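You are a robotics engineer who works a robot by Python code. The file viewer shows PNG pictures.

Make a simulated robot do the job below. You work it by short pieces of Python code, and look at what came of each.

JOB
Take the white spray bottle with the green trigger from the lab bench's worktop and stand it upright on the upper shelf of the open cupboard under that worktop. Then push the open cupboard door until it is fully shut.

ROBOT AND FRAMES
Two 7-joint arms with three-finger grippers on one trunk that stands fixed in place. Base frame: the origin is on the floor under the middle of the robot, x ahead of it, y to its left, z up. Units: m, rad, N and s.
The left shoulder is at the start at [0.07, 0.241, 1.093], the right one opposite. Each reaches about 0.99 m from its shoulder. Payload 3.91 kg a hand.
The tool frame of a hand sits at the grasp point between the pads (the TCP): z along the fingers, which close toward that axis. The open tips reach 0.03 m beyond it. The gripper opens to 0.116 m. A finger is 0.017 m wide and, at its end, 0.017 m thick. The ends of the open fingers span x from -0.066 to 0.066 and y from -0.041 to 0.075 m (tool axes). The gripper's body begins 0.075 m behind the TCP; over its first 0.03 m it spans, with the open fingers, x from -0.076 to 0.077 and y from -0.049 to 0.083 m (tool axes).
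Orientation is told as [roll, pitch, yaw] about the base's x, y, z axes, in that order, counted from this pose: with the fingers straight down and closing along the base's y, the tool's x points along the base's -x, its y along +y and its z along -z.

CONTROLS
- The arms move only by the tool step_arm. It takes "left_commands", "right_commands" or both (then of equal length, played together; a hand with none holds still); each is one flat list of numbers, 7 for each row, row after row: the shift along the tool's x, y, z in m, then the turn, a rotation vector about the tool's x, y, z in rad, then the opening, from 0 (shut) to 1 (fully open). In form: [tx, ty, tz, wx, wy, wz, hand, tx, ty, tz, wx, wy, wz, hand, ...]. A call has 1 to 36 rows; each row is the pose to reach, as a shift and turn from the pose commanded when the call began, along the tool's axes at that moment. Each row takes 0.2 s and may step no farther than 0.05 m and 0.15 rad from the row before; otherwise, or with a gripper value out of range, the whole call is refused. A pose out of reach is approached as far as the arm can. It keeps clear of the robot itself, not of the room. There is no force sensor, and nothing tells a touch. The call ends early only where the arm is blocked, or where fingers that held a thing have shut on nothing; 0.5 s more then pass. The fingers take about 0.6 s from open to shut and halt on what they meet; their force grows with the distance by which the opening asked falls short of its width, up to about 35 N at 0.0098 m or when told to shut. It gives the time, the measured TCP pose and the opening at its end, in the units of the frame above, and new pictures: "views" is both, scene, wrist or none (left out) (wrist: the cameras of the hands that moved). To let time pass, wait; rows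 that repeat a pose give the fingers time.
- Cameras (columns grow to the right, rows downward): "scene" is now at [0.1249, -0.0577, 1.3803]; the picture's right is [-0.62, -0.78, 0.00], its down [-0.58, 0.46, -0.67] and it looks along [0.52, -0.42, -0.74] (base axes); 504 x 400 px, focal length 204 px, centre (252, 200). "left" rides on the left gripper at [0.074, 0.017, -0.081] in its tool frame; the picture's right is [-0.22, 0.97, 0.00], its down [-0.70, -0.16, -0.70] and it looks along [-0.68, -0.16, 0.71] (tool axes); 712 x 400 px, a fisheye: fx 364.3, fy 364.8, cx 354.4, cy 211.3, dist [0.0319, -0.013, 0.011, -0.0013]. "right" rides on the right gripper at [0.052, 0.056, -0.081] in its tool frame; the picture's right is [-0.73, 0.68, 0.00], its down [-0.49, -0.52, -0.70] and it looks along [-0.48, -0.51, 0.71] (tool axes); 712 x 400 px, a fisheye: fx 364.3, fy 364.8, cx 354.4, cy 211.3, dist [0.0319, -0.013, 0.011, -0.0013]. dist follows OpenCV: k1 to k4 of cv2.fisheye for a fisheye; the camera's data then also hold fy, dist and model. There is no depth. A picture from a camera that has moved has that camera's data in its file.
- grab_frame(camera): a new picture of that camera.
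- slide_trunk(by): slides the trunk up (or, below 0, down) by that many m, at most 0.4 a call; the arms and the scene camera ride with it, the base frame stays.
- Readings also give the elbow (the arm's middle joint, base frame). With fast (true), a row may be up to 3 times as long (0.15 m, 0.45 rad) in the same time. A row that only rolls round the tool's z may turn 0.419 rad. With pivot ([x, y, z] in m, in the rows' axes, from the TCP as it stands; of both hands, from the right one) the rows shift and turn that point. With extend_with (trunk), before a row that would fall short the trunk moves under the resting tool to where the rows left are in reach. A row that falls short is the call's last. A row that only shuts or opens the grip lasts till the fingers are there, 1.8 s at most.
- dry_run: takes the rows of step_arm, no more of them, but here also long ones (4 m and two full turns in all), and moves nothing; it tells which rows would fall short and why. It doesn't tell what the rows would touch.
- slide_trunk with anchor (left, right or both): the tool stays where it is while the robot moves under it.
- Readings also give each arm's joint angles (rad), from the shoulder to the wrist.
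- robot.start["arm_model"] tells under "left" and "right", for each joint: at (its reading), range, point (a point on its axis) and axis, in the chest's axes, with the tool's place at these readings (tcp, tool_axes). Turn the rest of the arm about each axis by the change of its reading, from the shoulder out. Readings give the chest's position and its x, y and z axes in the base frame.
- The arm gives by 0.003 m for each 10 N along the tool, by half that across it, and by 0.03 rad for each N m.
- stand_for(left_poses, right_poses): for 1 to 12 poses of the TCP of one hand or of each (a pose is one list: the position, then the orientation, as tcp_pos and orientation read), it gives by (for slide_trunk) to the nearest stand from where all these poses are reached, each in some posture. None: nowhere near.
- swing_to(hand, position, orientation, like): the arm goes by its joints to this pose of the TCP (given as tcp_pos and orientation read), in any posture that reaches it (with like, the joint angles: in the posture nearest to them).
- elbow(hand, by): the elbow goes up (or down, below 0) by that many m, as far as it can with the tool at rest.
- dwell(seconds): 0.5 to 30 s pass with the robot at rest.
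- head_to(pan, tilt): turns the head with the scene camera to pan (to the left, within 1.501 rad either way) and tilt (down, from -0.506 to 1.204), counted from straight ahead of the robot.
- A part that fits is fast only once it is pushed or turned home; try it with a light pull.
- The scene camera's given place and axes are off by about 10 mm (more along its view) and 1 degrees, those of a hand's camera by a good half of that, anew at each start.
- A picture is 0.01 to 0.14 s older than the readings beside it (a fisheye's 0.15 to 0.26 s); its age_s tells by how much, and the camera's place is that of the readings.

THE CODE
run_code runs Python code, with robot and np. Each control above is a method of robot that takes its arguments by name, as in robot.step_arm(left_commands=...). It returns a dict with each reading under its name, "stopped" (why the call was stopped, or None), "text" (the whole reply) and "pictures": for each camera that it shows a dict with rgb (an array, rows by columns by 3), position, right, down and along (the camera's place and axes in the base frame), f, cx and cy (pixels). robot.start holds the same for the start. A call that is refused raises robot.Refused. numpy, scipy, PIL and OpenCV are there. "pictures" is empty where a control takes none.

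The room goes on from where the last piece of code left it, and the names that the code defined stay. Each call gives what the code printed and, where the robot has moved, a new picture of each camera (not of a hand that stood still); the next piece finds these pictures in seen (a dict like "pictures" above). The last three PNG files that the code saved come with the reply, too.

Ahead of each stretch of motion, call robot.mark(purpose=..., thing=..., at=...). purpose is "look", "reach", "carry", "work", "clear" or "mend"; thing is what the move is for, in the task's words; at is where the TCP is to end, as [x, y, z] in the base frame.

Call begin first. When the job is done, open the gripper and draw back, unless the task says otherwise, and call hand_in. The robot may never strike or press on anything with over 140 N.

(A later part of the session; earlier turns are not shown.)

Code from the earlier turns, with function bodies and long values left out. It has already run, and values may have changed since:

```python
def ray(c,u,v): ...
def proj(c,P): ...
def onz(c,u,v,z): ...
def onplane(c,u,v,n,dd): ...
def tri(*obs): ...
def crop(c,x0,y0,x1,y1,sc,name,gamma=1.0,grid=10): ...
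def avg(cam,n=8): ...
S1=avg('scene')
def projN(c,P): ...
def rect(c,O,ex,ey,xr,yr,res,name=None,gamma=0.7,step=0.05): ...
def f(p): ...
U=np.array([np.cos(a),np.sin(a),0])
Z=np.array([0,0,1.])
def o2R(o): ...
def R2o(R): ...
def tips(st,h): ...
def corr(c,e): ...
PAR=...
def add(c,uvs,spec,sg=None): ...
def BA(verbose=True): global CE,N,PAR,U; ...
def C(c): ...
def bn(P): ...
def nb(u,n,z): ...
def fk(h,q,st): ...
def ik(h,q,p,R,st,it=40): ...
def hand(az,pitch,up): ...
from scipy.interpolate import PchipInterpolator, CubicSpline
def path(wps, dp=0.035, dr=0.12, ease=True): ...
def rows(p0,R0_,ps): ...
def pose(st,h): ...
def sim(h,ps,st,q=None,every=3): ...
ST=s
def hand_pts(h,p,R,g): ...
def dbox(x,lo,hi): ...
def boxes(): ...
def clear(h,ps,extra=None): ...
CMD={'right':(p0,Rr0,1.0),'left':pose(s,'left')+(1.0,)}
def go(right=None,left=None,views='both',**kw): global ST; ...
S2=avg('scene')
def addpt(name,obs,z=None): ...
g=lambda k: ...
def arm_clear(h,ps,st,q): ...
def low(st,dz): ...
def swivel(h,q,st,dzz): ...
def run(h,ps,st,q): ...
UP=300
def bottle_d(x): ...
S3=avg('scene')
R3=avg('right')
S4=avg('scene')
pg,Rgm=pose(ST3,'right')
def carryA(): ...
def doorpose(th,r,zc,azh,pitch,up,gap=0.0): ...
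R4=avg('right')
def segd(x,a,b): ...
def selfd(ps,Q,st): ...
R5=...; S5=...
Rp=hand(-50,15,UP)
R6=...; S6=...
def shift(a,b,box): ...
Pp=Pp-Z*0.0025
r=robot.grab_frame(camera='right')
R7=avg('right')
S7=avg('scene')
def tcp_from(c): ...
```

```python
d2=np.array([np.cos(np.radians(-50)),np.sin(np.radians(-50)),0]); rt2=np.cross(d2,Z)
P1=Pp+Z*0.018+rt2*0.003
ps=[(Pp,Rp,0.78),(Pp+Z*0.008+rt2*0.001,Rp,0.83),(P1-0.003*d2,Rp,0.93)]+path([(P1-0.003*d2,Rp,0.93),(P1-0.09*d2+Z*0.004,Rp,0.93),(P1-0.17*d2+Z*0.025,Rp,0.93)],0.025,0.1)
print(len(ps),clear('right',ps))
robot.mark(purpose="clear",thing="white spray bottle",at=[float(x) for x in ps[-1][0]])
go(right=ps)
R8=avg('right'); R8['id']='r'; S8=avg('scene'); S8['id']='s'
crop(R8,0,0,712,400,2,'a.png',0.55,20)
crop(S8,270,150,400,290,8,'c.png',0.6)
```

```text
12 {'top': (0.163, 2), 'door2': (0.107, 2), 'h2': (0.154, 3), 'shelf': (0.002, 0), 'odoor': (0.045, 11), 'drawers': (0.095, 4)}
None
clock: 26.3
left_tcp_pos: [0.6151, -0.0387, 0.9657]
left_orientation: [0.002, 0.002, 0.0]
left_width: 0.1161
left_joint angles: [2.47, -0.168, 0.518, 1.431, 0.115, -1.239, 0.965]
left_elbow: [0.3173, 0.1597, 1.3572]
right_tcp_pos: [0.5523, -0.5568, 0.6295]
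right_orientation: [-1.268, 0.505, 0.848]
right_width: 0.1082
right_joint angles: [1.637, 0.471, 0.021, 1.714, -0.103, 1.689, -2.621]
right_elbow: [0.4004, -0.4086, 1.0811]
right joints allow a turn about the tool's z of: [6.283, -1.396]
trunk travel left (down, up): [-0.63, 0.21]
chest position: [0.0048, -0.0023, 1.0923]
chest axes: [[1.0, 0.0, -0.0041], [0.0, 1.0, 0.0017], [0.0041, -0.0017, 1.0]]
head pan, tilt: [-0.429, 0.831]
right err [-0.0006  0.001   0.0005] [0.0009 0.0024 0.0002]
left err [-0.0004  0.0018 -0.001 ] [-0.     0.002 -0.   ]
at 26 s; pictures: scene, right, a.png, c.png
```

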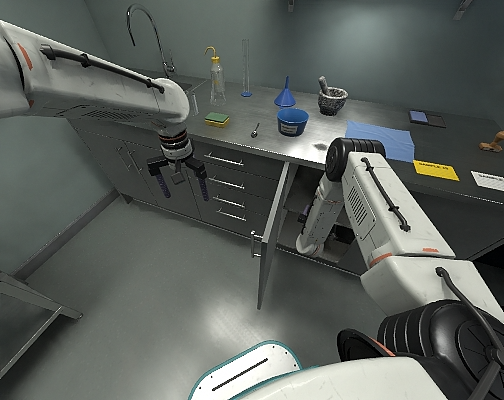

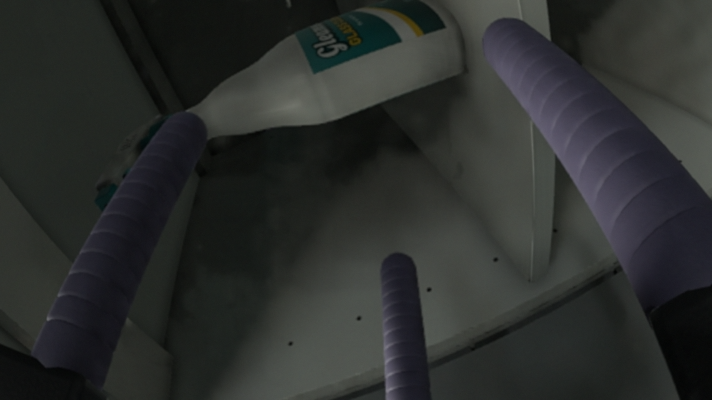

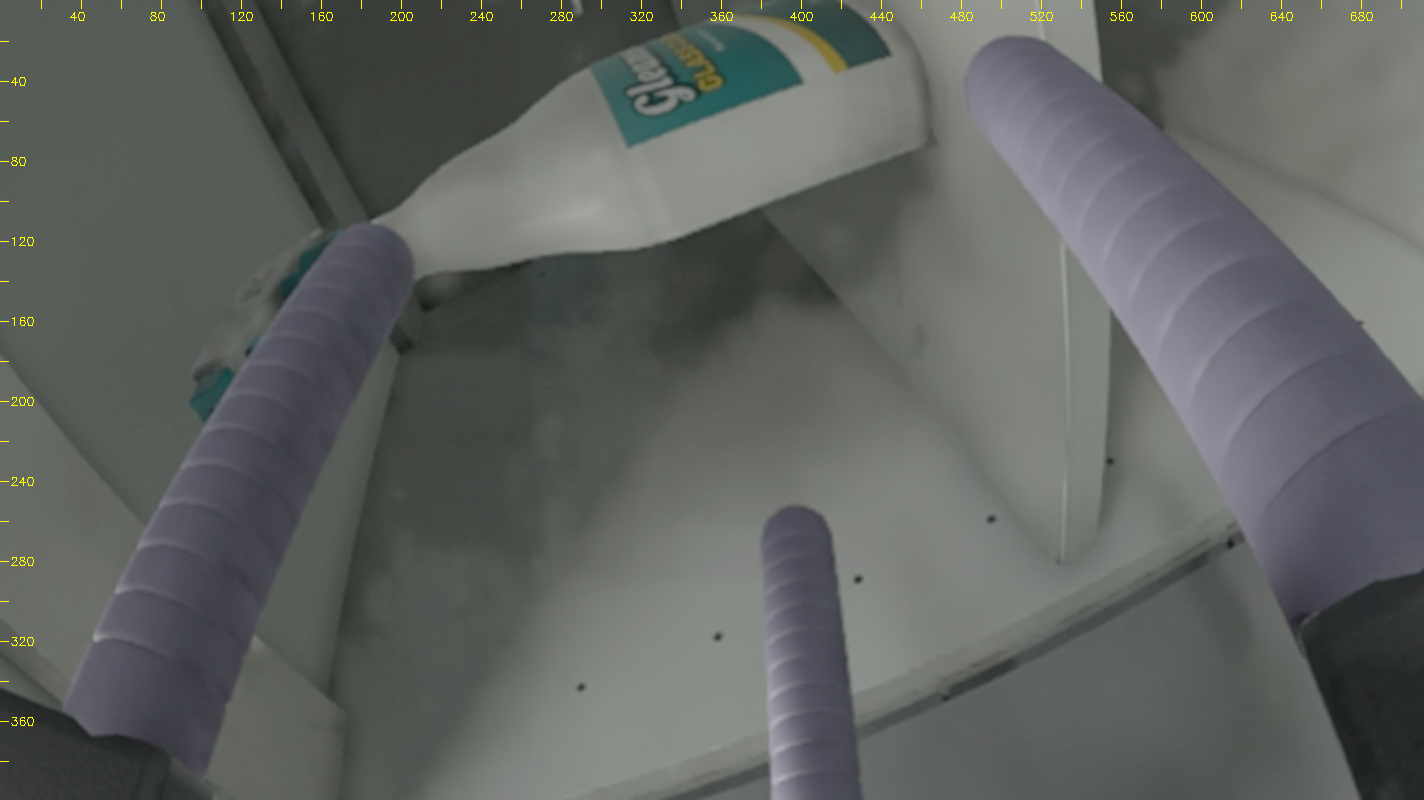

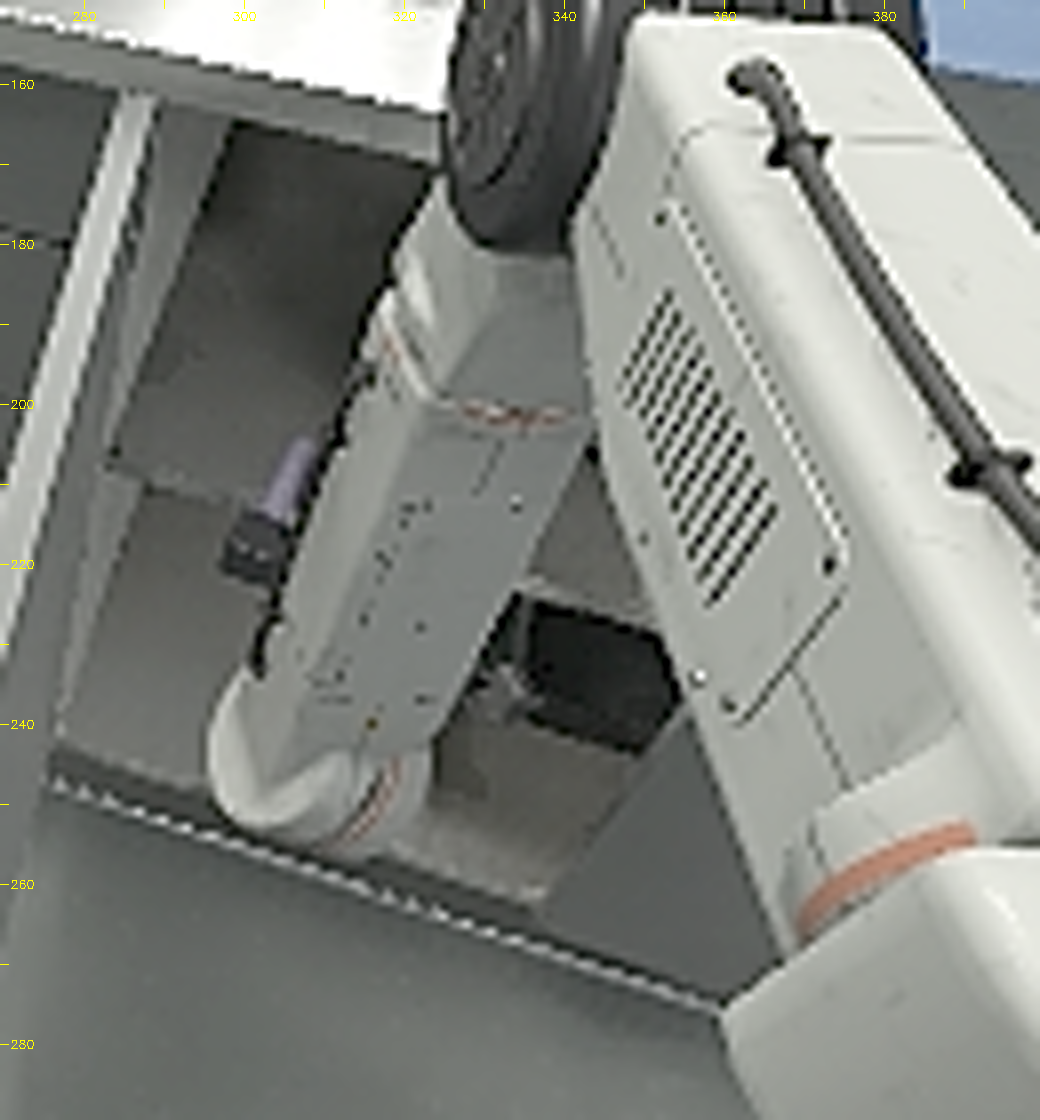

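```python
add(R8,[(529.5,280)],('us','ns','zs')); add(R8,[(533,200),(520,5)],(None,'ns','zs')); add(R8,[(383,108),(480,215)],('us',None,'zs'),1.5)
r=BA(False); print({k:round(float(PAR[k]),4) for k in ('a','ne','zt','zu','zs','ns','nd','us','ue')},np.abs(r.fun).max())
Bn=Pp-0.007*d2-0.012*rt2
for nm,uv,off in (('label top',(314,72),0.016),('label bot',(445,26),0.017),('nozzle',(95,199),0.009)):
    print(nm,bn(onplane(C(R8),*uv,rt2,Bn@rt2+off)))
print('side panel front',[bn(onplane(C(R8),*uv,U,PAR['us'])) for uv in [(300,393),(440,342),(600,259)]])
for uv in [(261,241.5),(267,242.5),(284,161),(288.5,162)]: print('door top',bn(onz(C(S8),*uv,PAR['zu']-0.003)))
print(shift(S1,S8,(245,215,272,315)))
H=np.array([0.197,0.822]); TH0=84.3
def door_d(x,th):
    th=np.radians(th); e=np.array([-np.cos(th),-np.sin(th)]); nn=np.array([np.sin(th),-np.cos(th)]); b=bn(x); v=b[:2]-H; y=np.array([v@e,v@nn,b[2]])
    return dbox(y,[0,-0.018,0.13],[0.417,0,0.879]),dbox(y,[0.36,0,0.655],[0.38,0.05,0.855])
pl,Rl,_=CMD['left']; LP=hand_pts('left',pl,Rl,1); PL=fk('left',ST['left_joint angles'],ST)[2]
LP+=[(PL[3]+(PL[5]-PL[3])*t,0.06) for t in np.linspace(0,1,8)]+[(pl+Z*0.18,0.05)]
def report(ps,ths,q):
    for i,((p,R,g_),th) in enumerate(zip(ps,ths)):
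        q,e=ik('right',q,p,R,ST); P=fk('right',q,ST)[2]; L=hand_pts('right',p,R,g_)
        fing=[(L[k][0]+(L[k+1][0]-L[k][0])*t,0.0085) for k in (0,4,8) for t in np.linspace(0,1.8,10)]
        body=[x for k,x in enumerate(L) if k not in (0,1,4,5,8,9)]+[(P[3]+(P[5]-P[3])*t,0.06) for t in np.linspace(0,1,8)]+[(p+R@np.array([-0.04,-0.043,-0.14]),0.025)]
        print(i,'th%5.1f'%th,np.round(bn(p),3),np.round(q,2),'e%.3f'%e,'fing %.3f body %.3f hdl %.3f top %.3f left %.3f'%(min(door_d(x,th)[0]-r for x,r in fing),min(door_d(x,th)[0]-r for x,r in body),min(door_d(x,th)[1]-r for x,r in fing+body),min(dbox(bn(x),*boxes()['top'])-r for x,r in fing+body),min(np.linalg.norm(x-y)-r-r2 for x,r in fing+body for y,r2 in LP)))
    return q
RD=0.24
K0=doorpose(TH0,RD,0.845,-52,64,UP,0.018)
D1=path([CMD['right'],(nb(-0.015,0.70,0.73),hand(-50,32,UP),0.5),(nb(0.0,0.62,0.88),hand(-50,52,UP),0.0),(nb(0.12,0.585,0.945),hand(-52,62,UP),0),(K0[0]+Z*0.06,K0[1],0),K0],0.035,0.12)
qk=report(D1,[TH0]*len(D1),ST['right_joint angles'])
kt=[0,10,25,45,65,TH0]
f_az=PchipInterpolator(kt,[-58,-63,-72,-78,-70,-54]); f_p=PchipInterpolator(kt,[25,27,38,54,62,64]); f_z=PchipInterpolator(kt,[0.745,0.75,0.79,0.835,0.845,0.845])
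sweep=lambda th,gap=0.0: doorpose(th,RD,float(f_z(th)),float(f_az(th)),float(f_p(th)),UP,gap)
ths=list(np.linspace(TH0,0,22)); report([sweep(t) for t in ths],ths,qk)
```

```text
{'a': 0.7865, 'ne': 0.7774, 'zt': 0.9106, 'zu': 0.8814, 'zs': 0.5246, 'ns': 0.8505, 'nd': 0.8221, 'us': 0.1777, 'ue': -0.2197} 2.0601862457531026
label top [-0.0158  0.9047  0.6257]
label bot [-0.0166  0.9023  0.5431]
nozzle [-0.0079  0.8949  0.7844]
side panel front [array([0.1777, 0.8353, 0.727 ]), array([0.1777, 0.8344, 0.6123]), array([0.1777, 0.836 , 0.4608])]
door top [0.1568 0.4064 0.8784]
door top [0.1402 0.4094 0.8784]
door top [0.193  0.7781 0.8784]
door top [0.1748 0.7783 0.8784]
[ 0.0503 -0.0179]
0 th 84.3 [-0.007  0.775  0.64 ] [ 1.68  0.48  0.02  1.77 -0.1   1.67 -2.62] e0.000 fing 0.100 body 0.070 hdl 0.117 top 0.149 left 0.290
1 th 84.3 [-0.011  0.752  0.664] [ 1.8   0.51 -0.01  1.92 -0.1   1.64 -2.63] e0.000 fing 0.109 body 0.073 hdl 0.113 top 0.145 left 0.298
2 th 84.3 [-0.014  0.73   0.69 ] [ 1.93  0.55 -0.04  2.05 -0.09  1.59 -2.64] e0.000 fing 0.116 body 0.074 hdl 0.110 top 0.136 left 0.298
3 th 84.3 [-0.015  0.709  0.717] [ 2.07  0.58 -0.07  2.17 -0.05  1.52 -2.67] e0.000 fing 0.122 body 0.074 hdl 0.107 top 0.132 left 0.294
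4 th 84.3 [-0.015  0.691  0.745] [ 2.22  0.6  -0.11  2.27  0.01  1.44 -2.71] e0.000 fing 0.127 body 0.073 hdl 0.106 top 0.124 left 0.284
5 th 84.3 [-0.015  0.674  0.775] [ 2.38  0.62 -0.16  2.36  0.1   1.34 -2.76] e0.000 fing 0.133 body 0.073 hdl 0.115 top 0.117 left 0.278
6 th 84.3 [-0.015  0.659  0.805] [ 2.55  0.62 -0.2   2.43  0.23  1.22 -2.82] e0.000 fing 0.139 body 0.072 hdl 0.133 top 0.112 left 0.278
7 th 84.3 [-0.013  0.644  0.835] [ 2.71  0.6  -0.23  2.48  0.4   1.1  -2.9 ] e0.000 fing 0.142 body 0.078 hdl 0.137 top 0.114 left 0.271
8 th 84.3 [-0.007  0.629  0.865] [ 2.85  0.55 -0.24  2.51  0.62  0.98 -3.  ] e0.000 fing 0.144 body 0.092 hdl 0.146 top 0.124 left 0.258
9 th 84.3 [0.009 0.614 0.891] [ 2.91  0.37 -0.21  2.51  0.9   0.76 -3.  ] e0.002 fing 0.132 body 0.105 hdl 0.154 top 0.137 left 0.239
10 th 84.3 [0.033 0.604 0.912] [ 2.9   0.06 -0.2   2.48  1.29  0.43 -3.  ] e0.000 fing 0.110 body 0.117 hdl 0.163 top 0.147 left 0.215
11 th 84.3 [0.062 0.597 0.929] [ 2.94  0.13 -0.11  2.43  1.57  0.54 -3.  ] e0.316 fing 0.085 body 0.130 hdl 0.168 top 0.155 left 0.189
12 th 84.3 [0.093 0.591 0.941] [ 2.94  0.3   0.03  2.37  1.57  0.79 -3.  ] e0.454 fing 0.063 body 0.129 hdl 0.154 top 0.163 left 0.159
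13 th 84.3 [0.126 0.584 0.945] [ 2.88  0.36  0.15  2.3   1.57  0.93 -3.  ] e0.495 fing 0.044 body 0.126 hdl 0.137 top 0.170 left 0.128
14 th 84.3 [0.159 0.578 0.942] [ 2.8   0.37  0.25  2.24  1.57  1.   -3.  ] e0.494 fing 0.032 body 0.120 hdl 0.125 top 0.176 left 0.099
15 th 84.3 [0.192 0.573 0.935] [ 2.71  0.36  0.33  2.17  1.57  1.04 -3.  ] e0.485 fing 0.028 body 0.106 hdl 0.118 top 0.181 left 0.067
16 th 84.3 [0.207 0.571 0.91 ] [ 2.64  0.31  0.34  2.14  1.57  0.99 -3.  ] e0.420 fing 0.023 body 0.079 hdl 0.107 top 0.183 left 0.045
17 th 84.3 [0.207 0.571 0.876] [ 2.58  0.24  0.3   2.14  1.57  0.88 -3.  ] e0.313 fing 0.019 body 0.045 hdl 0.079 top 0.184 left 0.042
18 th 84.3 [0.207 0.571 0.864] [ 2.56  0.21  0.28  2.13  1.57  0.83 -3.  ] e0.274 fing 0.019 body 0.034 hdl 0.068 top 0.186 left 0.043
0 th 84.3 [0.19  0.572 0.864] [ 2.59  0.21  0.25  2.17  1.57  0.82 -3.  ] e0.245 fing 0.001 body 0.039 hdl 0.068 top 0.184 left 0.057
1 th 80.3 [0.174 0.574 0.864] [ 2.6   0.22  0.23  2.18  1.57  0.84 -3.  ] e0.205 fing 0.001 body 0.034 hdl 0.065 top 0.184 left 0.066
2 th 76.3 [0.159 0.576 0.864] [ 2.61  0.23  0.21  2.2   1.57  0.86 -3.  ] e0.166 fing 0.001 body 0.032 hdl 0.060 top 0.182 left 0.075
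3 th 72.3 [0.143 0.579 0.864] [ 2.62  0.24  0.18  2.21  1.57  0.87 -3.  ] e0.130 fing 0.001 body 0.031 hdl 0.057 top 0.179 left 0.085
4 th 68.2 [0.128 0.584 0.864] [ 2.63  0.24  0.15  2.22  1.57  0.87 -3.  ] e0.100 fing 0.001 body 0.032 hdl 0.056 top 0.175 left 0.096
5 th 64.2 [0.113 0.589 0.864] [ 2.64  0.24  0.12  2.24  1.57  0.87 -3.  ] e0.075 fing 0.001 body 0.035 hdl 0.055 top 0.170 left 0.107
6 th 60.2 [0.098 0.596 0.863] [ 2.65  0.23  0.08  2.24  1.56  0.86 -3.  ] e0.044 fing 0.001 body 0.041 hdl 0.053 top 0.163 left 0.118
7 th 56.2 [0.083 0.603 0.861] [ 2.64  0.22  0.05  2.25  1.55  0.85 -3.  ] e0.007 fing 0.001 body 0.047 hdl 0.050 top 0.156 left 0.128
8 th 52.2 [0.069 0.612 0.859] [ 2.63  0.21  0.02  2.25  1.52  0.85 -2.97] e0.000 fing 0.001 body 0.054 hdl 0.047 top 0.148 left 0.138
9 th 48.2 [0.056 0.622 0.855] [ 2.62  0.19 -0.02  2.25  1.48  0.84 -2.92] e0.000 fing 0.001 body 0.061 hdl 0.046 top 0.139 left 0.149
10 th 44.2 [0.043 0.633 0.852] [ 2.6   0.18 -0.05  2.25  1.43  0.83 -2.87] e0.000 fing 0.001 body 0.068 hdl 0.046 top 0.129 left 0.160
11 th 40.1 [0.031 0.644 0.845] [ 2.56  0.15 -0.08  2.25  1.35  0.82 -2.8 ] e0.000 fing 0.001 body 0.071 hdl 0.046 top 0.121 left 0.171
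12 th 36.1 [0.02  0.656 0.835] [ 2.51  0.12 -0.12  2.25  1.24  0.82 -2.69] e0.000 fing 0.001 body 0.071 hdl 0.045 top 0.113 left 0.181
13 th 32.1 [0.009 0.669 0.824] [ 2.45  0.09 -0.15  2.24  1.11  0.83 -2.58] e0.000 fing 0.001 body 0.072 hdl 0.048 top 0.106 left 0.190
14 th 28.1 [-0.     0.682  0.812] [ 2.38  0.08 -0.18  2.23  0.99  0.86 -2.48] e0.000 fing 0.001 body 0.076 hdl 0.054 top 0.102 left 0.193
15 th 24.1 [-0.009  0.697  0.801] [ 2.31  0.07 -0.21  2.21  0.87  0.9  -2.39] e0.000 fing 0.001 body 0.077 hdl 0.061 top 0.100 left 0.196
16 th 20.1 [-0.017  0.711  0.787] [ 2.24  0.06 -0.24  2.18  0.75  0.96 -2.32] e0.000 fing 0.001 body 0.079 hdl 0.066 top 0.100 left 0.197
17 th 16.1 [-0.023  0.727  0.773] [ 2.15  0.06 -0.27  2.15  0.63  1.02 -2.25] e0.000 fing 0.001 body 0.084 hdl 0.071 top 0.104 left 0.194
18 th 12.0 [-0.029  0.742  0.763] [ 2.09  0.06 -0.3   2.11  0.53  1.07 -2.2 ] e0.000 fing 0.000 body 0.089 hdl 0.075 top 0.098 left 0.191
19 th  8.0 [-0.033  0.759  0.758] [ 2.05  0.07 -0.33  2.08  0.45  1.09 -2.17] e0.000 fing 0.000 body 0.090 hdl 0.079 top 0.085 left 0.193
20 th  4.0 [-0.037  0.775  0.755] [ 2.03  0.09 -0.35  2.04  0.39  1.1  -2.15] e0.000 fing 0.000 body 0.090 hdl 0.083 top 0.071 left 0.197
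21 th  0.0 [-0.039  0.792  0.754] [ 2.01  0.11 -0.38  2.01  0.33  1.09 -2.14] e0.000 fing 0.000 body 0.089 hdl 0.088 top 0.055 left 0.204
at 26 s; pictures: none, as the robot has not moved
```

```python
def metrics(ps,ths,q):
    M=[];Q=[]
    for (p,R,g_),th in zip(ps,ths):
        q,e=ik('right',q,p,R,ST,15); P=fk('right',q,ST)[2]; L=hand_pts('right',p,R,g_)
        fing=[(L[k][0]+(L[k+1][0]-L[k][0])*t,0.0085) for k in (0,4,8) for t in np.linspace(0,1.8,7)]
        body=[x for k,x in enumerate(L) if k not in (0,1,4,5,8,9)]+[(P[3]+(P[5]-P[3])*t,0.06) for t in (0,0.5,0.75)]+[(p+R@np.array([-0.04,-0.043,-0.14]),0.025)]
        X=np.array([x for x,r in body]); rr=np.array([r for x,r in body]); Y=np.array([x for x,r in LP]); r2=np.array([r for x,r in LP])
        M.append([-e,min(door_d(x,th)[0]-r for x,r in fing),min(min(door_d(x,th))-r for x,r in body),min(dbox(bn(x),*boxes()['top'])-r for x,r in L),(np.linalg.norm(X[:,None]-Y,axis=2)-rr[:,None]-r2).min()]); Q.append(q)
    return np.array(M),np.array(Q)
def plan(az0,p0_,up0,RD_=0.24,zc=0.848):
    f_az=PchipInterpolator(kt,[-55,-57,-60,-60,(az0-60)/2,az0]); f_p=PchipInterpolator(kt,[25,27,37,p0_-3,p0_,p0_]); f_z=PchipInterpolator(kt,[0.765,0.775,0.82,zc,zc,zc])
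    sw=lambda th,gap=0.0: doorpose(th,RD_,float(f_z(max(th,0))),float(f_az(max(th,0))),float(f_p(max(th,0))),up0,gap)
    K0=sw(TH0,0.018); mix=lambda t:hand(-50+(az0+50)*t,15+(p0_-15)*t,UP+(up0-UP)*t)
    D1=path([CMD['right'],(nb(-0.005,0.735,0.73),mix(0.3),0.55),(nb(0.02,0.68,0.88),mix(0.7),0.05),(nb(0.12,0.62,0.945),mix(0.95),0),(K0[0]+Z*0.06,K0[1],0),K0],0.035,0.12)
    return D1,sw
ths=list(np.linspace(TH0,0,16))
for az0 in (-50,-42):
  for p0_ in (45,52):
    for up0 in (300,285,270):
        D1,sw=plan(az0,p0_,up0); M,Q=metrics(D1+[sw(t) for t in ths],[TH0]*len(D1)+ths,ST['right_joint angles'])
        print(az0,p0_,up0,np.round(M.min(0),3),np.round(Q.min(0),2),np.round(Q.max(0),2))
```

```text
-50 45 300 [-0.023  0.     0.005  0.051  0.042] [ 1.68 -0.15 -0.37  1.76 -0.1   0.81 -3.  ] [ 2.82  0.57  0.27  2.43  1.41  1.68 -2.21]
-50 45 285 [-0.002  0.    -0.006  0.059  0.043] [ 1.68  0.28 -0.19  1.76 -0.11  1.28 -3.  ] [ 2.79  0.62  0.49  2.43  1.03  1.68 -2.41]
-50 45 270 [-0.     0.    -0.018  0.051  0.042] [ 1.68  0.37 -0.13  1.76 -0.12  1.37 -2.85] [ 2.78  0.69  0.56  2.43  0.94  1.68 -2.29]
-50 52 300 [-0.205  0.     0.019  0.051  0.041] [ 1.68 -0.1  -0.37  1.77 -0.1   0.52 -3.  ] [ 2.85  0.59  0.24  2.41  1.59  1.67 -2.21]
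-50 52 285 [-0.015  0.     0.007  0.059  0.039] [ 1.68  0.16 -0.27  1.77 -0.11  0.97 -3.  ] [ 2.85  0.65  0.36  2.41  1.35  1.67 -2.19]
-50 52 270 [-0.     0.    -0.004  0.051  0.038] [ 1.68  0.41 -0.15  1.77 -0.12  1.25 -2.94] [ 2.84  0.72  0.53  2.41  1.1   1.67 -2.25]
-42 45 300 [-0.003  0.     0.004  0.051  0.05 ] [ 1.68 -0.03 -0.33  1.76 -0.13  0.83 -3.  ] [ 2.86  0.55  0.28  2.46  1.2   1.68 -2.3 ]
-42 45 285 [-0.     0.    -0.006  0.059  0.056] [ 1.68  0.26 -0.21  1.76 -0.14  1.12 -2.97] [ 2.85  0.61  0.42  2.46  0.99  1.68 -2.35]
-42 45 270 [-0.     0.    -0.018  0.051  0.065] [ 1.68  0.35 -0.18  1.76 -0.15  1.21 -2.82] [ 2.85  0.67  0.48  2.46  0.92  1.68 -2.2 ]
-42 52 300 [-0.175  0.     0.019  0.051  0.055] [ 1.68 -0.23 -0.4   1.77 -0.12  0.34 -3.  ] [ 2.88  0.58  0.16  2.43  1.58  1.67 -2.14]
-42 52 285 [-0.007  0.     0.007  0.059  0.061] [ 1.68  0.14 -0.29  1.77 -0.13  0.84 -3.  ] [ 2.89  0.63  0.31  2.43  1.31  1.67 -2.15]
-42 52 270 [-0.     0.    -0.004  0.051  0.059] [ 1.68  0.37 -0.2   1.77 -0.14  1.08 -2.92] [ 2.89  0.69  0.44  2.43  1.12  1.67 -2.14]
at 26 s; pictures: none, as the robot has not moved
```

```python
qn=np.array(ST['right_joint angles'])
def plan2(azm,az0,p0_,azs,RD_=0.24,zc=0.835):
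    kt=[0,8,20,35,55,TH0]
    f_az=PchipInterpolator(kt,[-42,-40,(azs-40)/2,azs,az0,az0]); f_p=PchipInterpolator(kt,[28,30,42,60,p0_-6,p0_]); f_z=PchipInterpolator(kt,[0.77,0.775,0.805,zc,zc,zc])
    sw=lambda th,gap=0.0: doorpose(th,RD_,float(f_z(max(th,0))),float(f_az(max(th,0))),float(f_p(max(th,0))),UP,gap)
    K0=sw(TH0,0.018)
    D1=path([CMD['right'],(nb(-0.005,0.745,0.72),hand(-42,32,UP),0.55),(nb(0.025,0.685,0.87),hand((azm-35)/2,55,UP),0.05),(nb(0.12,0.615,0.945),hand(azm,p0_-6,UP),0),(K0[0]+Z*0.065,K0[1],0),K0],0.035,0.12)
    return D1,sw
ths=list(np.linspace(TH0,0,22))
for azm,az0,p0_,azs in [(0,0,85,-15),(10,10,85,-15),(-15,-15,88,-20),(0,0,88,-25),(15,15,80,-10)]:
    D1,sw=plan2(azm,az0,p0_,azs); M,Q=metrics(D1+[sw(t) for t in ths],[TH0]*len(D1)+ths,qn)
    print(azm,az0,p0_,azs,len(D1),np.round(M.min(0),3),np.round(Q.min(0),2),np.round(Q.max(0),2),np.abs(np.diff(Q,axis=0)).max().round(2),np.abs(np.diff(Q,axis=0)).sum().round(1))
print()
for az0,p0_,up0 in [(-30,52,290),(-20,52,300),(-20,56,290),(-10,56,300),(-30,56,280),(-40,58,270),(-45,62,260)]:
    D1,sw=plan(az0,p0_,up0); M,Q=metrics(D1+[sw(t) for t in ths],[TH0]*len(D1)+ths,qn)
    print(az0,p0_,up0,len(D1),np.round(M.min(0),3),np.round(Q.min(0),2),np.round(Q.max(0),2),np.abs(np.diff(Q,axis=0)).max().round(2),np.abs(np.diff(Q,axis=0)).sum().round(1))
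```

```text
0 0 85 -15 19 [-0.    -0.001 -0.016  0.04   0.086] [ 1.7  -0.12 -0.53  1.78 -0.27 -0.77 -2.97] [ 2.88  0.93  0.01  2.37  0.49  1.64 -2.19] 0.23 14.5
10 10 85 -15 20 [-0.    -0.002 -0.016  0.04   0.09 ] [ 1.7  -0.02 -0.53  1.78 -0.26 -0.75 -2.85] [ 2.91  0.83  0.01  2.37  0.31  1.64 -2.24] 0.2 13.8
-15 -15 88 -20 18 [-0.     0.    -0.016  0.04   0.088] [ 1.7  -0.29 -0.51  1.78 -0.27 -0.92 -3.  ] [ 2.9   0.97  0.01  2.38  0.78  1.64 -2.07] 0.28 15.9
0 0 88 -25 19 [-0.    -0.    -0.014  0.04   0.086] [ 1.7  -0.13 -0.47  1.78 -0.26 -0.85 -2.78] [ 2.87  0.77  0.01  2.38  0.5   1.64 -2.16] 0.23 14.3
15 15 80 -10 20 [-0.    -0.005 -0.016  0.04   0.096] [ 1.7   0.06 -0.56  1.78 -0.27 -0.62 -2.88] [ 2.95  0.86  0.01  2.36  0.2   1.64 -2.32] 0.2 13.1

-30 52 290 18 [-0.    -0.003  0.011  0.056  0.071] [ 1.68  0.01 -0.34  1.77 -0.18  0.48 -2.94] [ 2.93  0.59  0.16  2.46  1.27  1.67 -2.1 ] 0.21 11.7
-20 52 300 18 [-0.    -0.008  0.019  0.051  0.082] [ 1.68 -0.19 -0.42  1.77 -0.24  0.2  -2.64] [ 2.93  0.54  0.07  2.47  1.07  1.67 -2.09] 0.18 12.0
-20 56 290 18 [-0.    -0.005  0.017  0.056  0.08 ] [ 1.69 -0.2  -0.41  1.77 -0.23  0.05 -2.61] [ 2.93  0.59  0.05  2.45  1.21  1.67 -1.95] 0.19 12.9
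-10 56 300 18 [-0.    -0.007  0.024  0.051  0.096] [ 1.69 -0.38 -0.5   1.77 -0.3   0.08 -2.61] [ 2.95  0.54 -0.    2.45  0.83  1.67 -1.91] 0.2 12.4
-30 56 280 18 [-0.003 -0.002  0.01   0.058  0.073] [ 1.69  0.01 -0.34  1.77 -0.18  0.45 -3.  ] [ 2.94  0.64  0.15  2.44  1.47  1.67 -1.92] 0.25 12.5
-40 58 270 18 [-0.009  0.     0.008  0.051  0.062] [ 1.69  0.31 -0.24  1.77 -0.14  0.9  -3.  ] [ 2.93  0.7   0.35  2.41  1.35  1.67 -2.01] 0.23 11.5
-45 62 260 18 [-0.     0.     0.012  0.046  0.051] [ 1.69  0.47 -0.18  1.77 -0.13  1.06 -2.98] [ 2.92  0.76  0.46  2.38  1.33  1.67 -2.  ] 0.22 11.6
at 26 s; pictures: none, as the robot has not moved
```

```python
RD=0.225; zc=0.848
kt=[0,10,25,45,65,TH0]
f_az=PchipInterpolator(kt,[-50,-50,-48,-38,-27,-20]); f_p=PchipInterpolator(kt,[25,28,40,53,56,56]); f_z=PchipInterpolator(kt,[0.775,0.785,0.83,zc,zc,zc])
def fing_gap(p,R,th):
    L=hand_pts('right',p,R,0); return min(door_d(L[k][0]+(L[k+1][0]-L[k][0])*t,th)[0]-0.0085 for k in (0,4,8) for t in np.linspace(0,1.8,19))
def sw(th,gap=0.0):
    p,R,_=doorpose(th,RD,float(f_z(max(th,0))),float(f_az(max(th,0))),float(f_p(max(th,0))),UP)
    n3=nb(np.sin(np.radians(th)),-np.cos(np.radians(th)),0)
    for _ in range(3): p=p-n3*fing_gap(p,R,th)
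    return p+n3*gap,R,0.0
K0=sw(TH0,0.014); mix=lambda t:hand(-50+30*t,15+41*t,UP)
D1=path([CMD['right'],(nb(-0.005,0.74,0.73),mix(0.3),0.55),(nb(0.025,0.69,0.875),mix(0.7),0.0),(nb(0.125,0.635,0.942),mix(0.95),0),(K0[0]+Z*0.06+U*0.002,K0[1],0),K0],0.035,0.12)
qk=report(D1,[TH0]*len(D1),qn)
ths=list(np.linspace(TH0,0,16)); D2=[sw(t) for t in ths]; report(D2,ths,qk)
print(robot.dry_run(right_commands=rows(*CMD['right'][:2],D1+D2))['text'])
```

```text
0 th 84.3 [-0.006  0.779  0.642] [ 1.69  0.48  0.    1.77 -0.13  1.67 -2.61] e0.000 fing 0.101 body 0.072 hdl 0.122 top 0.148 left 0.291
1 th 84.3 [-0.007  0.764  0.673] [ 1.82  0.51 -0.06  1.92 -0.18  1.62 -2.61] e0.000 fing 0.111 body 0.077 hdl 0.128 top 0.131 left 0.302
2 th 84.3 [-0.007  0.75   0.703] [ 1.97  0.54 -0.12  2.04 -0.22  1.55 -2.61] e0.000 fing 0.119 body 0.081 hdl 0.133 top 0.111 left 0.311
3 th 84.3 [-0.004  0.738  0.735] [ 2.12  0.56 -0.18  2.15 -0.22  1.44 -2.62] e0.000 fing 0.125 body 0.082 hdl 0.136 top 0.098 left 0.315
4 th 84.3 [-0.     0.728  0.766] [ 2.28  0.56 -0.24  2.24 -0.2   1.31 -2.64] e0.000 fing 0.129 body 0.081 hdl 0.141 top 0.087 left 0.313
5 th 84.3 [0.004 0.719 0.798] [ 2.44  0.55 -0.3   2.3  -0.16  1.16 -2.65] e0.000 fing 0.131 body 0.080 hdl 0.154 top 0.072 left 0.310
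6 th 84.3 [0.01  0.709 0.83 ] [ 2.6   0.52 -0.35  2.36 -0.08  0.99 -2.66] e0.000 fing 0.132 body 0.080 hdl 0.160 top 0.061 left 0.298
7 th 84.3 [0.018 0.697 0.86 ] [ 2.73  0.47 -0.38  2.39  0.02  0.8  -2.67] e0.000 fing 0.127 body 0.089 hdl 0.163 top 0.057 left 0.286
8 th 84.3 [0.033 0.683 0.887] [ 2.82  0.38 -0.37  2.41  0.15  0.62 -2.67] e0.000 fing 0.111 body 0.101 hdl 0.167 top 0.065 left 0.271
9 th 84.3 [0.055 0.671 0.909] [ 2.86  0.28 -0.33  2.41  0.29  0.45 -2.66] e0.000 fing 0.089 body 0.111 hdl 0.171 top 0.078 left 0.246
10 th 84.3 [0.08  0.658 0.927] [ 2.89  0.17 -0.29  2.39  0.43  0.3  -2.64] e0.000 fing 0.068 body 0.123 hdl 0.176 top 0.091 left 0.216
11 th 84.3 [0.108 0.644 0.94 ] [ 2.89  0.06 -0.24  2.37  0.54  0.17 -2.6 ] e0.000 fing 0.051 body 0.128 hdl 0.179 top 0.107 left 0.186
12 th 84.3 [0.137 0.628 0.942] [ 2.88 -0.03 -0.18  2.35  0.62  0.1  -2.55] e0.000 fing 0.038 body 0.121 hdl 0.173 top 0.124 left 0.153
13 th 84.3 [0.166 0.61  0.939] [ 2.86 -0.12 -0.12  2.33  0.68  0.06 -2.5 ] e0.000 fing 0.030 body 0.113 hdl 0.153 top 0.141 left 0.121
14 th 84.3 [0.194 0.592 0.934] [ 2.84 -0.2  -0.07  2.31  0.74  0.03 -2.45] e0.000 fing 0.029 body 0.102 hdl 0.134 top 0.159 left 0.090
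15 th 84.3 [0.208 0.584 0.911] [ 2.79 -0.2  -0.02  2.3   0.74  0.09 -2.45] e0.000 fing 0.025 body 0.077 hdl 0.108 top 0.167 left 0.081
16 th 84.3 [0.207 0.584 0.878] [ 2.69 -0.12  0.01  2.3   0.68  0.23 -2.48] e0.000 fing 0.017 body 0.045 hdl 0.077 top 0.168 left 0.083
17 th 84.3 [0.206 0.584 0.866] [ 2.66 -0.09  0.02  2.3   0.65  0.28 -2.49] e0.000 fing 0.014 body 0.034 hdl 0.067 top 0.170 left 0.084
0 th 84.3 [0.192 0.585 0.866] [ 2.67 -0.05  0.    2.32  0.61  0.31 -2.5 ] e0.000 fing 0.000 body 0.039 hdl 0.074 top 0.168 left 0.097
1 th 78.7 [0.166 0.587 0.866] [ 2.69 -0.01 -0.03  2.37  0.57  0.34 -2.51] e0.000 fing -0.000 body 0.035 hdl 0.067 top 0.166 left 0.119
2 th 73.1 [0.141 0.591 0.866] [ 2.71  0.03 -0.07  2.4   0.54  0.37 -2.51] e0.000 fing 0.000 body 0.031 hdl 0.060 top 0.162 left 0.142
3 th 67.4 [0.119 0.598 0.866] [ 2.72  0.06 -0.11  2.42  0.51  0.39 -2.51] e0.000 fing -0.000 body 0.030 hdl 0.055 top 0.155 left 0.162
4 th 61.8 [0.1   0.606 0.866] [ 2.73  0.09 -0.15  2.44  0.51  0.4  -2.51] e0.000 fing 0.000 body 0.030 hdl 0.054 top 0.148 left 0.180
5 th 56.2 [0.081 0.615 0.866] [ 2.73  0.11 -0.19  2.44  0.5   0.42 -2.51] e0.000 fing -0.000 body 0.026 hdl 0.052 top 0.138 left 0.198
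6 th 50.6 [0.064 0.626 0.865] [ 2.73  0.12 -0.23  2.44  0.49  0.45 -2.5 ] e0.000 fing 0.000 body 0.022 hdl 0.050 top 0.127 left 0.215
7 th 45.0 [0.047 0.639 0.865] [ 2.72  0.14 -0.26  2.43  0.48  0.49 -2.49] e0.000 fing -0.000 body 0.021 hdl 0.047 top 0.114 left 0.232
8 th 39.3 [0.032 0.654 0.863] [ 2.7   0.17 -0.28  2.42  0.45  0.56 -2.48] e0.000 fing 0.000 body 0.023 hdl 0.041 top 0.100 left 0.246
9 th 33.7 [0.018 0.67  0.857] [ 2.65  0.2  -0.29  2.41  0.4   0.68 -2.46] e0.000 fing 0.000 body 0.032 hdl 0.030 top 0.086 left 0.254
10 th 28.1 [0.006 0.687 0.849] [ 2.58  0.22 -0.3   2.39  0.33  0.82 -2.44] e0.000 fing -0.000 body 0.047 hdl 0.023 top 0.073 left 0.259
11 th 22.5 [-0.004  0.706  0.838] [ 2.5   0.24 -0.31  2.35  0.25  0.94 -2.41] e0.000 fing 0.000 body 0.063 hdl 0.025 top 0.063 left 0.266
12 th 16.9 [-0.013  0.726  0.817] [ 2.37  0.26 -0.31  2.29  0.16  1.1  -2.38] e0.000 fing -0.000 body 0.078 hdl 0.038 top 0.067 left 0.267
13 th 11.2 [-0.02   0.747  0.798] [ 2.26  0.27 -0.31  2.22  0.11  1.21 -2.36] e0.000 fing -0.000 body 0.084 hdl 0.054 top 0.073 left 0.265
14 th  5.6 [-0.024  0.769  0.789] [ 2.2   0.28 -0.32  2.15  0.08  1.23 -2.35] e0.000 fing -0.000 body 0.090 hdl 0.067 top 0.069 left 0.267
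15 th  0.0 [-0.026  0.791  0.784] [ 2.17  0.3  -0.33  2.09  0.07  1.22 -2.35] e0.000 fing -0.000 body 0.091 hdl 0.080 top 0.049 left 0.272
every row is in reach
at 26 s; pictures: scene
```

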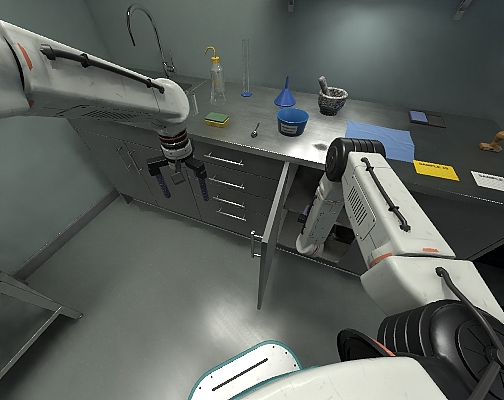

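```python
f_az=PchipInterpolator(kt,[-52,-52,-51,-42,-30,-23]); f_p=PchipInterpolator(kt,[25,28,40,53,55,55])
K0=sw(TH0,0.014); mix=lambda t:hand(-50+27*t,15+40*t,UP)
D1=path([CMD['right'],(nb(-0.005,0.74,0.73),mix(0.3),0.55),(nb(0.025,0.69,0.875),mix(0.7),0.0),(nb(0.125,0.635,0.945),mix(0.95),0),(K0[0]+Z*0.06+U*0.002,K0[1],0),K0],0.035,0.12)
D2=[sw(t) for t in ths]
M,Q=metrics(D1+D2,[TH0]*len(D1)+ths,qn); print(np.round(M.min(0),3),np.round(Q.min(0),2),np.round(Q.max(0),2),[round(x[2],2) for x in D1])
D1=[(p,R,0.0 if o<0.11 else o) for p,R,o in D1]
dr=robot.dry_run(right_commands=rows(*CMD['right'][:2],D1+D2))['text']; print(dr)
if 'every row' in dr and Q[:,6].min()>-2.9 and M[:,2].min()>0.015:
    robot.mark(purpose="reach",thing="open cupboard door",at=[float(x) for x in K0[0]])
    go(right=D1)
    R9=avg('right'); R9['id']='r'; S9=avg('scene'); S9['id']='s'
    crop(R9,0,0,712,400,2,'a.png',0.65,20)
    crop(S9,230,140,400,290,6,'c.png',0.6)
```

```text
[-0.    -0.     0.022  0.05   0.078] [ 1.69 -0.25 -0.35  1.77 -0.21  0.03 -2.72] [ 2.89  0.57  0.04  2.44  0.91  1.67 -2.34] [0.88, 0.77, 0.65, 0.53, 0.39, 0.24, 0.11, 0.02, 0.0, 0.0, 0.0, 0.0, 0.0, 0.0, 0.0, 0.0, 0.0, 0.0]
every row is in reach
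None
clock: 31.0
left_tcp_pos: [0.6148, -0.0386, 0.9659]
left_orientation: [0.002, 0.002, 0.0]
left_width: 0.1161
left_joint angles: [2.47, -0.171, 0.518, 1.429, 0.117, -1.239, 0.965]
left_elbow: [0.3181, 0.1613, 1.3601]
right_tcp_pos: [0.5579, -0.2675, 0.867]
right_orientation: [-0.544, 0.295, 1.614]
right_width: 0.0077
right_joint angles: [2.67, -0.194, -0.002, 2.309, 0.543, 0.258, -2.257]
right_elbow: [0.2631, -0.169, 1.4001]
right joints allow a turn about the tool's z of: [6.283, -0.524]
trunk travel left (down, up): [-0.63, 0.21]
chest position: [0.0046, -0.0015, 1.0917]
chest axes: [[1.0, 0.0, -0.0038], [0.0, 1.0, 0.0006], [0.0038, -0.0006, 1.0]]
head pan, tilt: [-0.429, 0.831]
right err [ 0.0002 -0.0008  0.0014] [-0.0042  0.0009  0.0025]
left err [-0.0007  0.0019 -0.0008] [-0.     0.002 -0.   ]
at 31 s; pictures: scene, right, a.png, c.png
```

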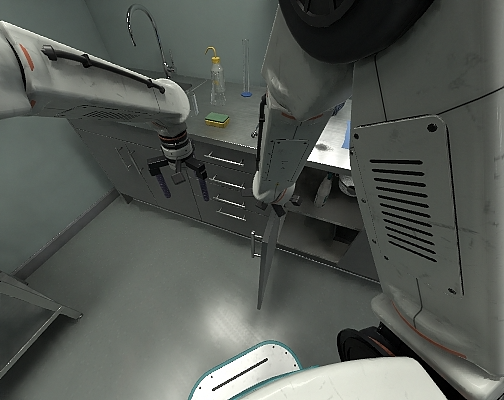

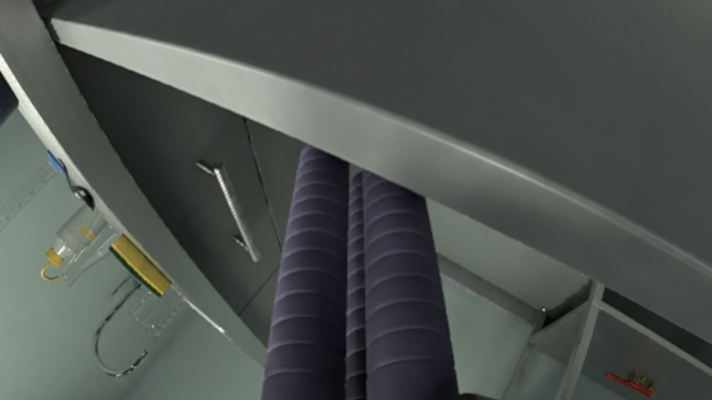

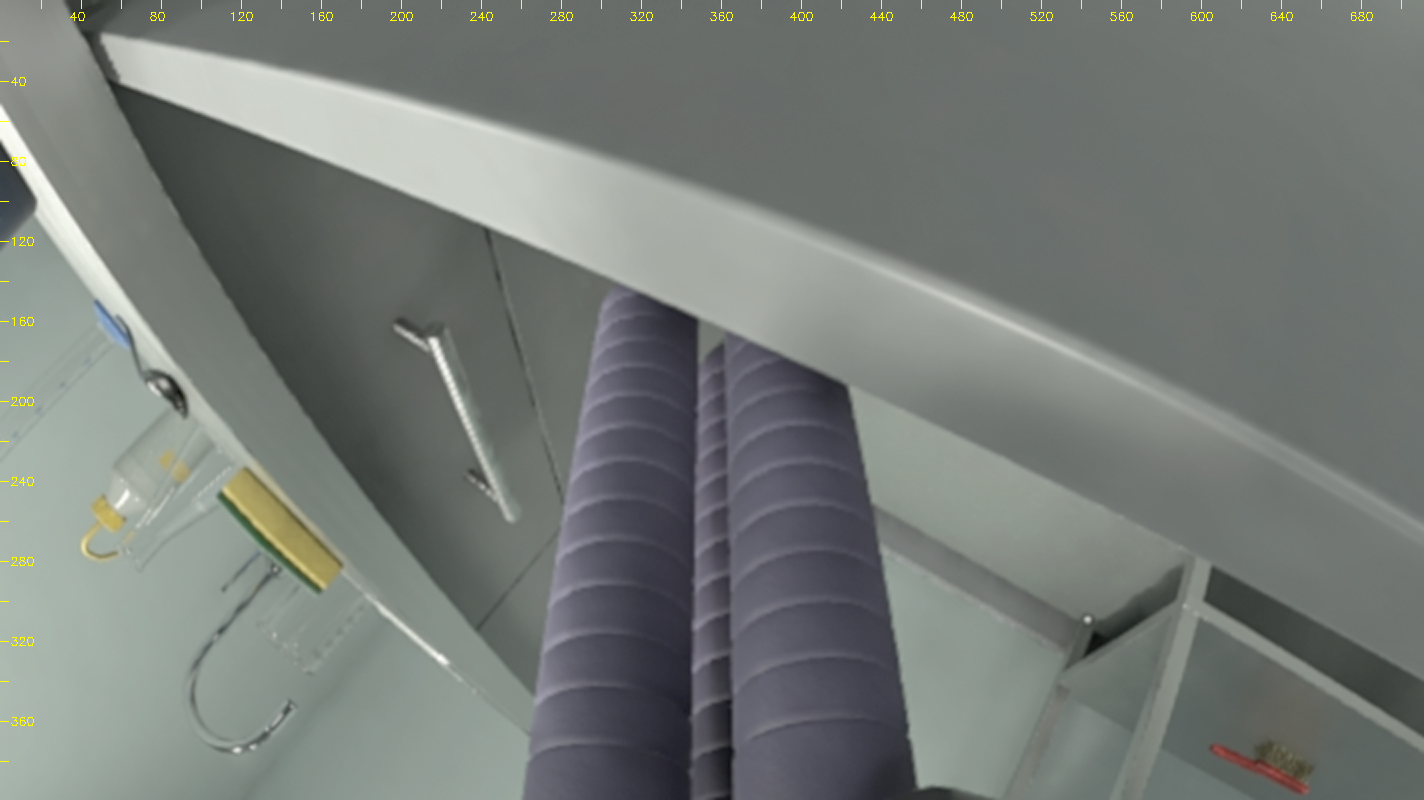

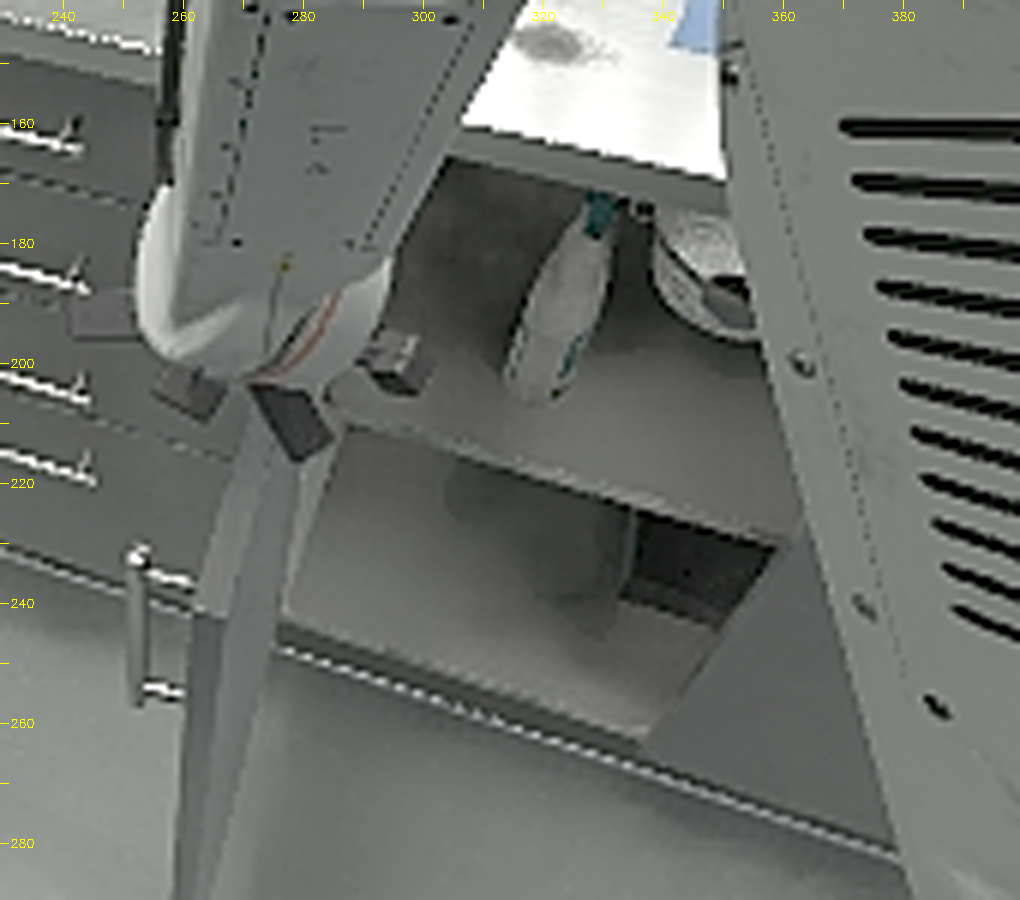

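```python
add(R9,[(217,164)],('hr','nh','h1'),1.5); add(R9,[(256,258)],('hl','nh','h1'),1.5); add(R9,[(243,115),(279,245)],(None,'nd','g1')); add(R9,[(240,313),(276,266)],('ud','nd',None))
add(R9,[(55,40),(130,172),(190,255),(262,343)],(None,'ne','zu'),2); add(R9,[(185,298),(220,329)],(None,'ne','zt'),1.5)
r=BA(False); print({k:round(float(PAR[k]),4) for k in ('a','ne','zt','zu','zs','ns','nd','nh','us','ue')},np.abs(r.fun).max())
for z in (0.8795,0.874):
    print(z,'outer',[np.round(bn(onz(C(R9),*uv,z))[:2],4) for uv in [(58,40),(200,96),(430,194),(590,275),(705,336)]])
    print(z,'inner',[np.round(bn(onz(C(R9),*uv,z))[:2],4) for uv in [(50,15),(240,58),(450,132),(700,250)]])
    print(z,'scene',[np.round(bn(onz(C(S8),*uv,z))[:2],4) for uv in [(261,241.5),(267,242.5),(284,161),(288.5,162)]])
print(shift(S1,S9,(245,240,272,315)))
```

```text
{'a': 0.7872, 'ne': 0.7769, 'zt': 0.9111, 'zu': 0.8817, 'zs': 0.5247, 'ns': 0.8502, 'nd': 0.8202, 'nh': 0.7811, 'us': 0.1769, 'ue': -0.2193} 2.935481337776789
0.8795 outer [array([0.1882, 0.7768]), array([0.1766, 0.6326]), array([0.1696, 0.5624]), array([0.1672, 0.528 ]), array([0.1644, 0.4985])]
0.8795 inner [array([0.17  , 0.7668]), array([0.1567, 0.6102]), array([0.153 , 0.5625]), array([0.1481, 0.5182])]
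0.8795 scene [array([0.1562, 0.4059]), array([0.1397, 0.4089]), array([0.1921, 0.7768]), array([0.174 , 0.7771])]
0.874 outer [array([0.1976, 0.8052]), array([0.1845, 0.6427]), array([0.1767, 0.5636]), array([0.174 , 0.5247]), array([0.1708, 0.4915])]
0.874 inner [array([0.1771, 0.7939]), array([0.1622, 0.6174]), array([0.1579, 0.5636]), array([0.1524, 0.5137])]
0.874 scene [array([0.1571, 0.4089]), array([0.1404, 0.412 ]), array([0.1934, 0.784 ]), array([0.1751, 0.7842])]
[ 0.1444 -0.3701]
at 31 s; pictures: none, as the robot has not moved
```

```python
H=np.array([0.197,0.8205])
def fing_gap(p,R,th):
    L=hand_pts('right',p,R,0.066); return min(door_d(L[k][0]+(L[k+1][0]-L[k][0])*t,th)[0]-0.0085 for k in (0,4,8) for t in np.linspace(0,1.8,19))
ths=[84.3,82.5,79.5,76,72,68,64,60,56,52,48,44,40,36,32,28.5,25,22,19,16,13,10.5,8.3,6.5,5.2,4.4]
D2=[sw(t) for t in ths]
M,Q=metrics(D2,ths,ST['right_joint angles']); print(np.round(M.min(0),3),np.round(Q.min(0),2),np.round(Q.max(0),2))
dr=robot.dry_run(right_commands=rows(*CMD['right'][:2],D2))['text']; print(dr)
if 'every row' in dr and M[:,2].min()>0.015:
    robot.mark(purpose="work",thing="open cupboard door",at=[float(x) for x in sw(0)[0]])
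    go(right=D2)
    R10=avg('right'); R10['id']='r'; S10=avg('scene'); S10['id']='s'
    crop(R10,0,0,712,400,2,'a.png',0.65,20)
    crop(S10,230,140,400,290,6,'c.png',0.6)
```

```text
[-0.     0.001  0.022  0.065  0.09 ] [ 2.13 -0.17 -0.38  2.13  0.18  0.28 -2.29] [ 2.71  0.11 -0.01  2.44  0.52  1.13 -2.15]
every row is in reach
None
clock: 39.2
left_tcp_pos: [0.6149, -0.039, 0.9659]
left_orientation: [0.002, 0.002, 0.0]
left_width: 0.1161
left_joint angles: [2.471, -0.169, 0.518, 1.431, 0.117, -1.239, 0.965]
left_elbow: [0.3176, 0.1622, 1.3568]
right_tcp_pos: [0.5293, -0.5617, 0.7882]
right_orientation: [-1.059, 0.466, 0.915]
right_width: 0.0084
right_joint angles: [2.138, 0.094, -0.391, 2.149, 0.169, 1.131, -2.131]
right_elbow: [0.3967, -0.287, 1.2626]
right joints allow a turn about the tool's z of: [6.283, -1.571]
trunk travel left (down, up): [-0.63, 0.21]
chest position: [0.0043, -0.0009, 1.092]
chest axes: [[1.0, 0.0, -0.0041], [0.0, 1.0, 0.0014], [0.0041, -0.0014, 1.0]]
head pan, tilt: [-0.429, 0.831]
right err [-0.0001 -0.0004  0.001 ] [0.0007 0.0001 0.0044]
left err [-0.0006  0.0015 -0.0008] [-0.     0.002 -0.   ]
at 40 s; pictures: scene, right, a.png, c.png
```

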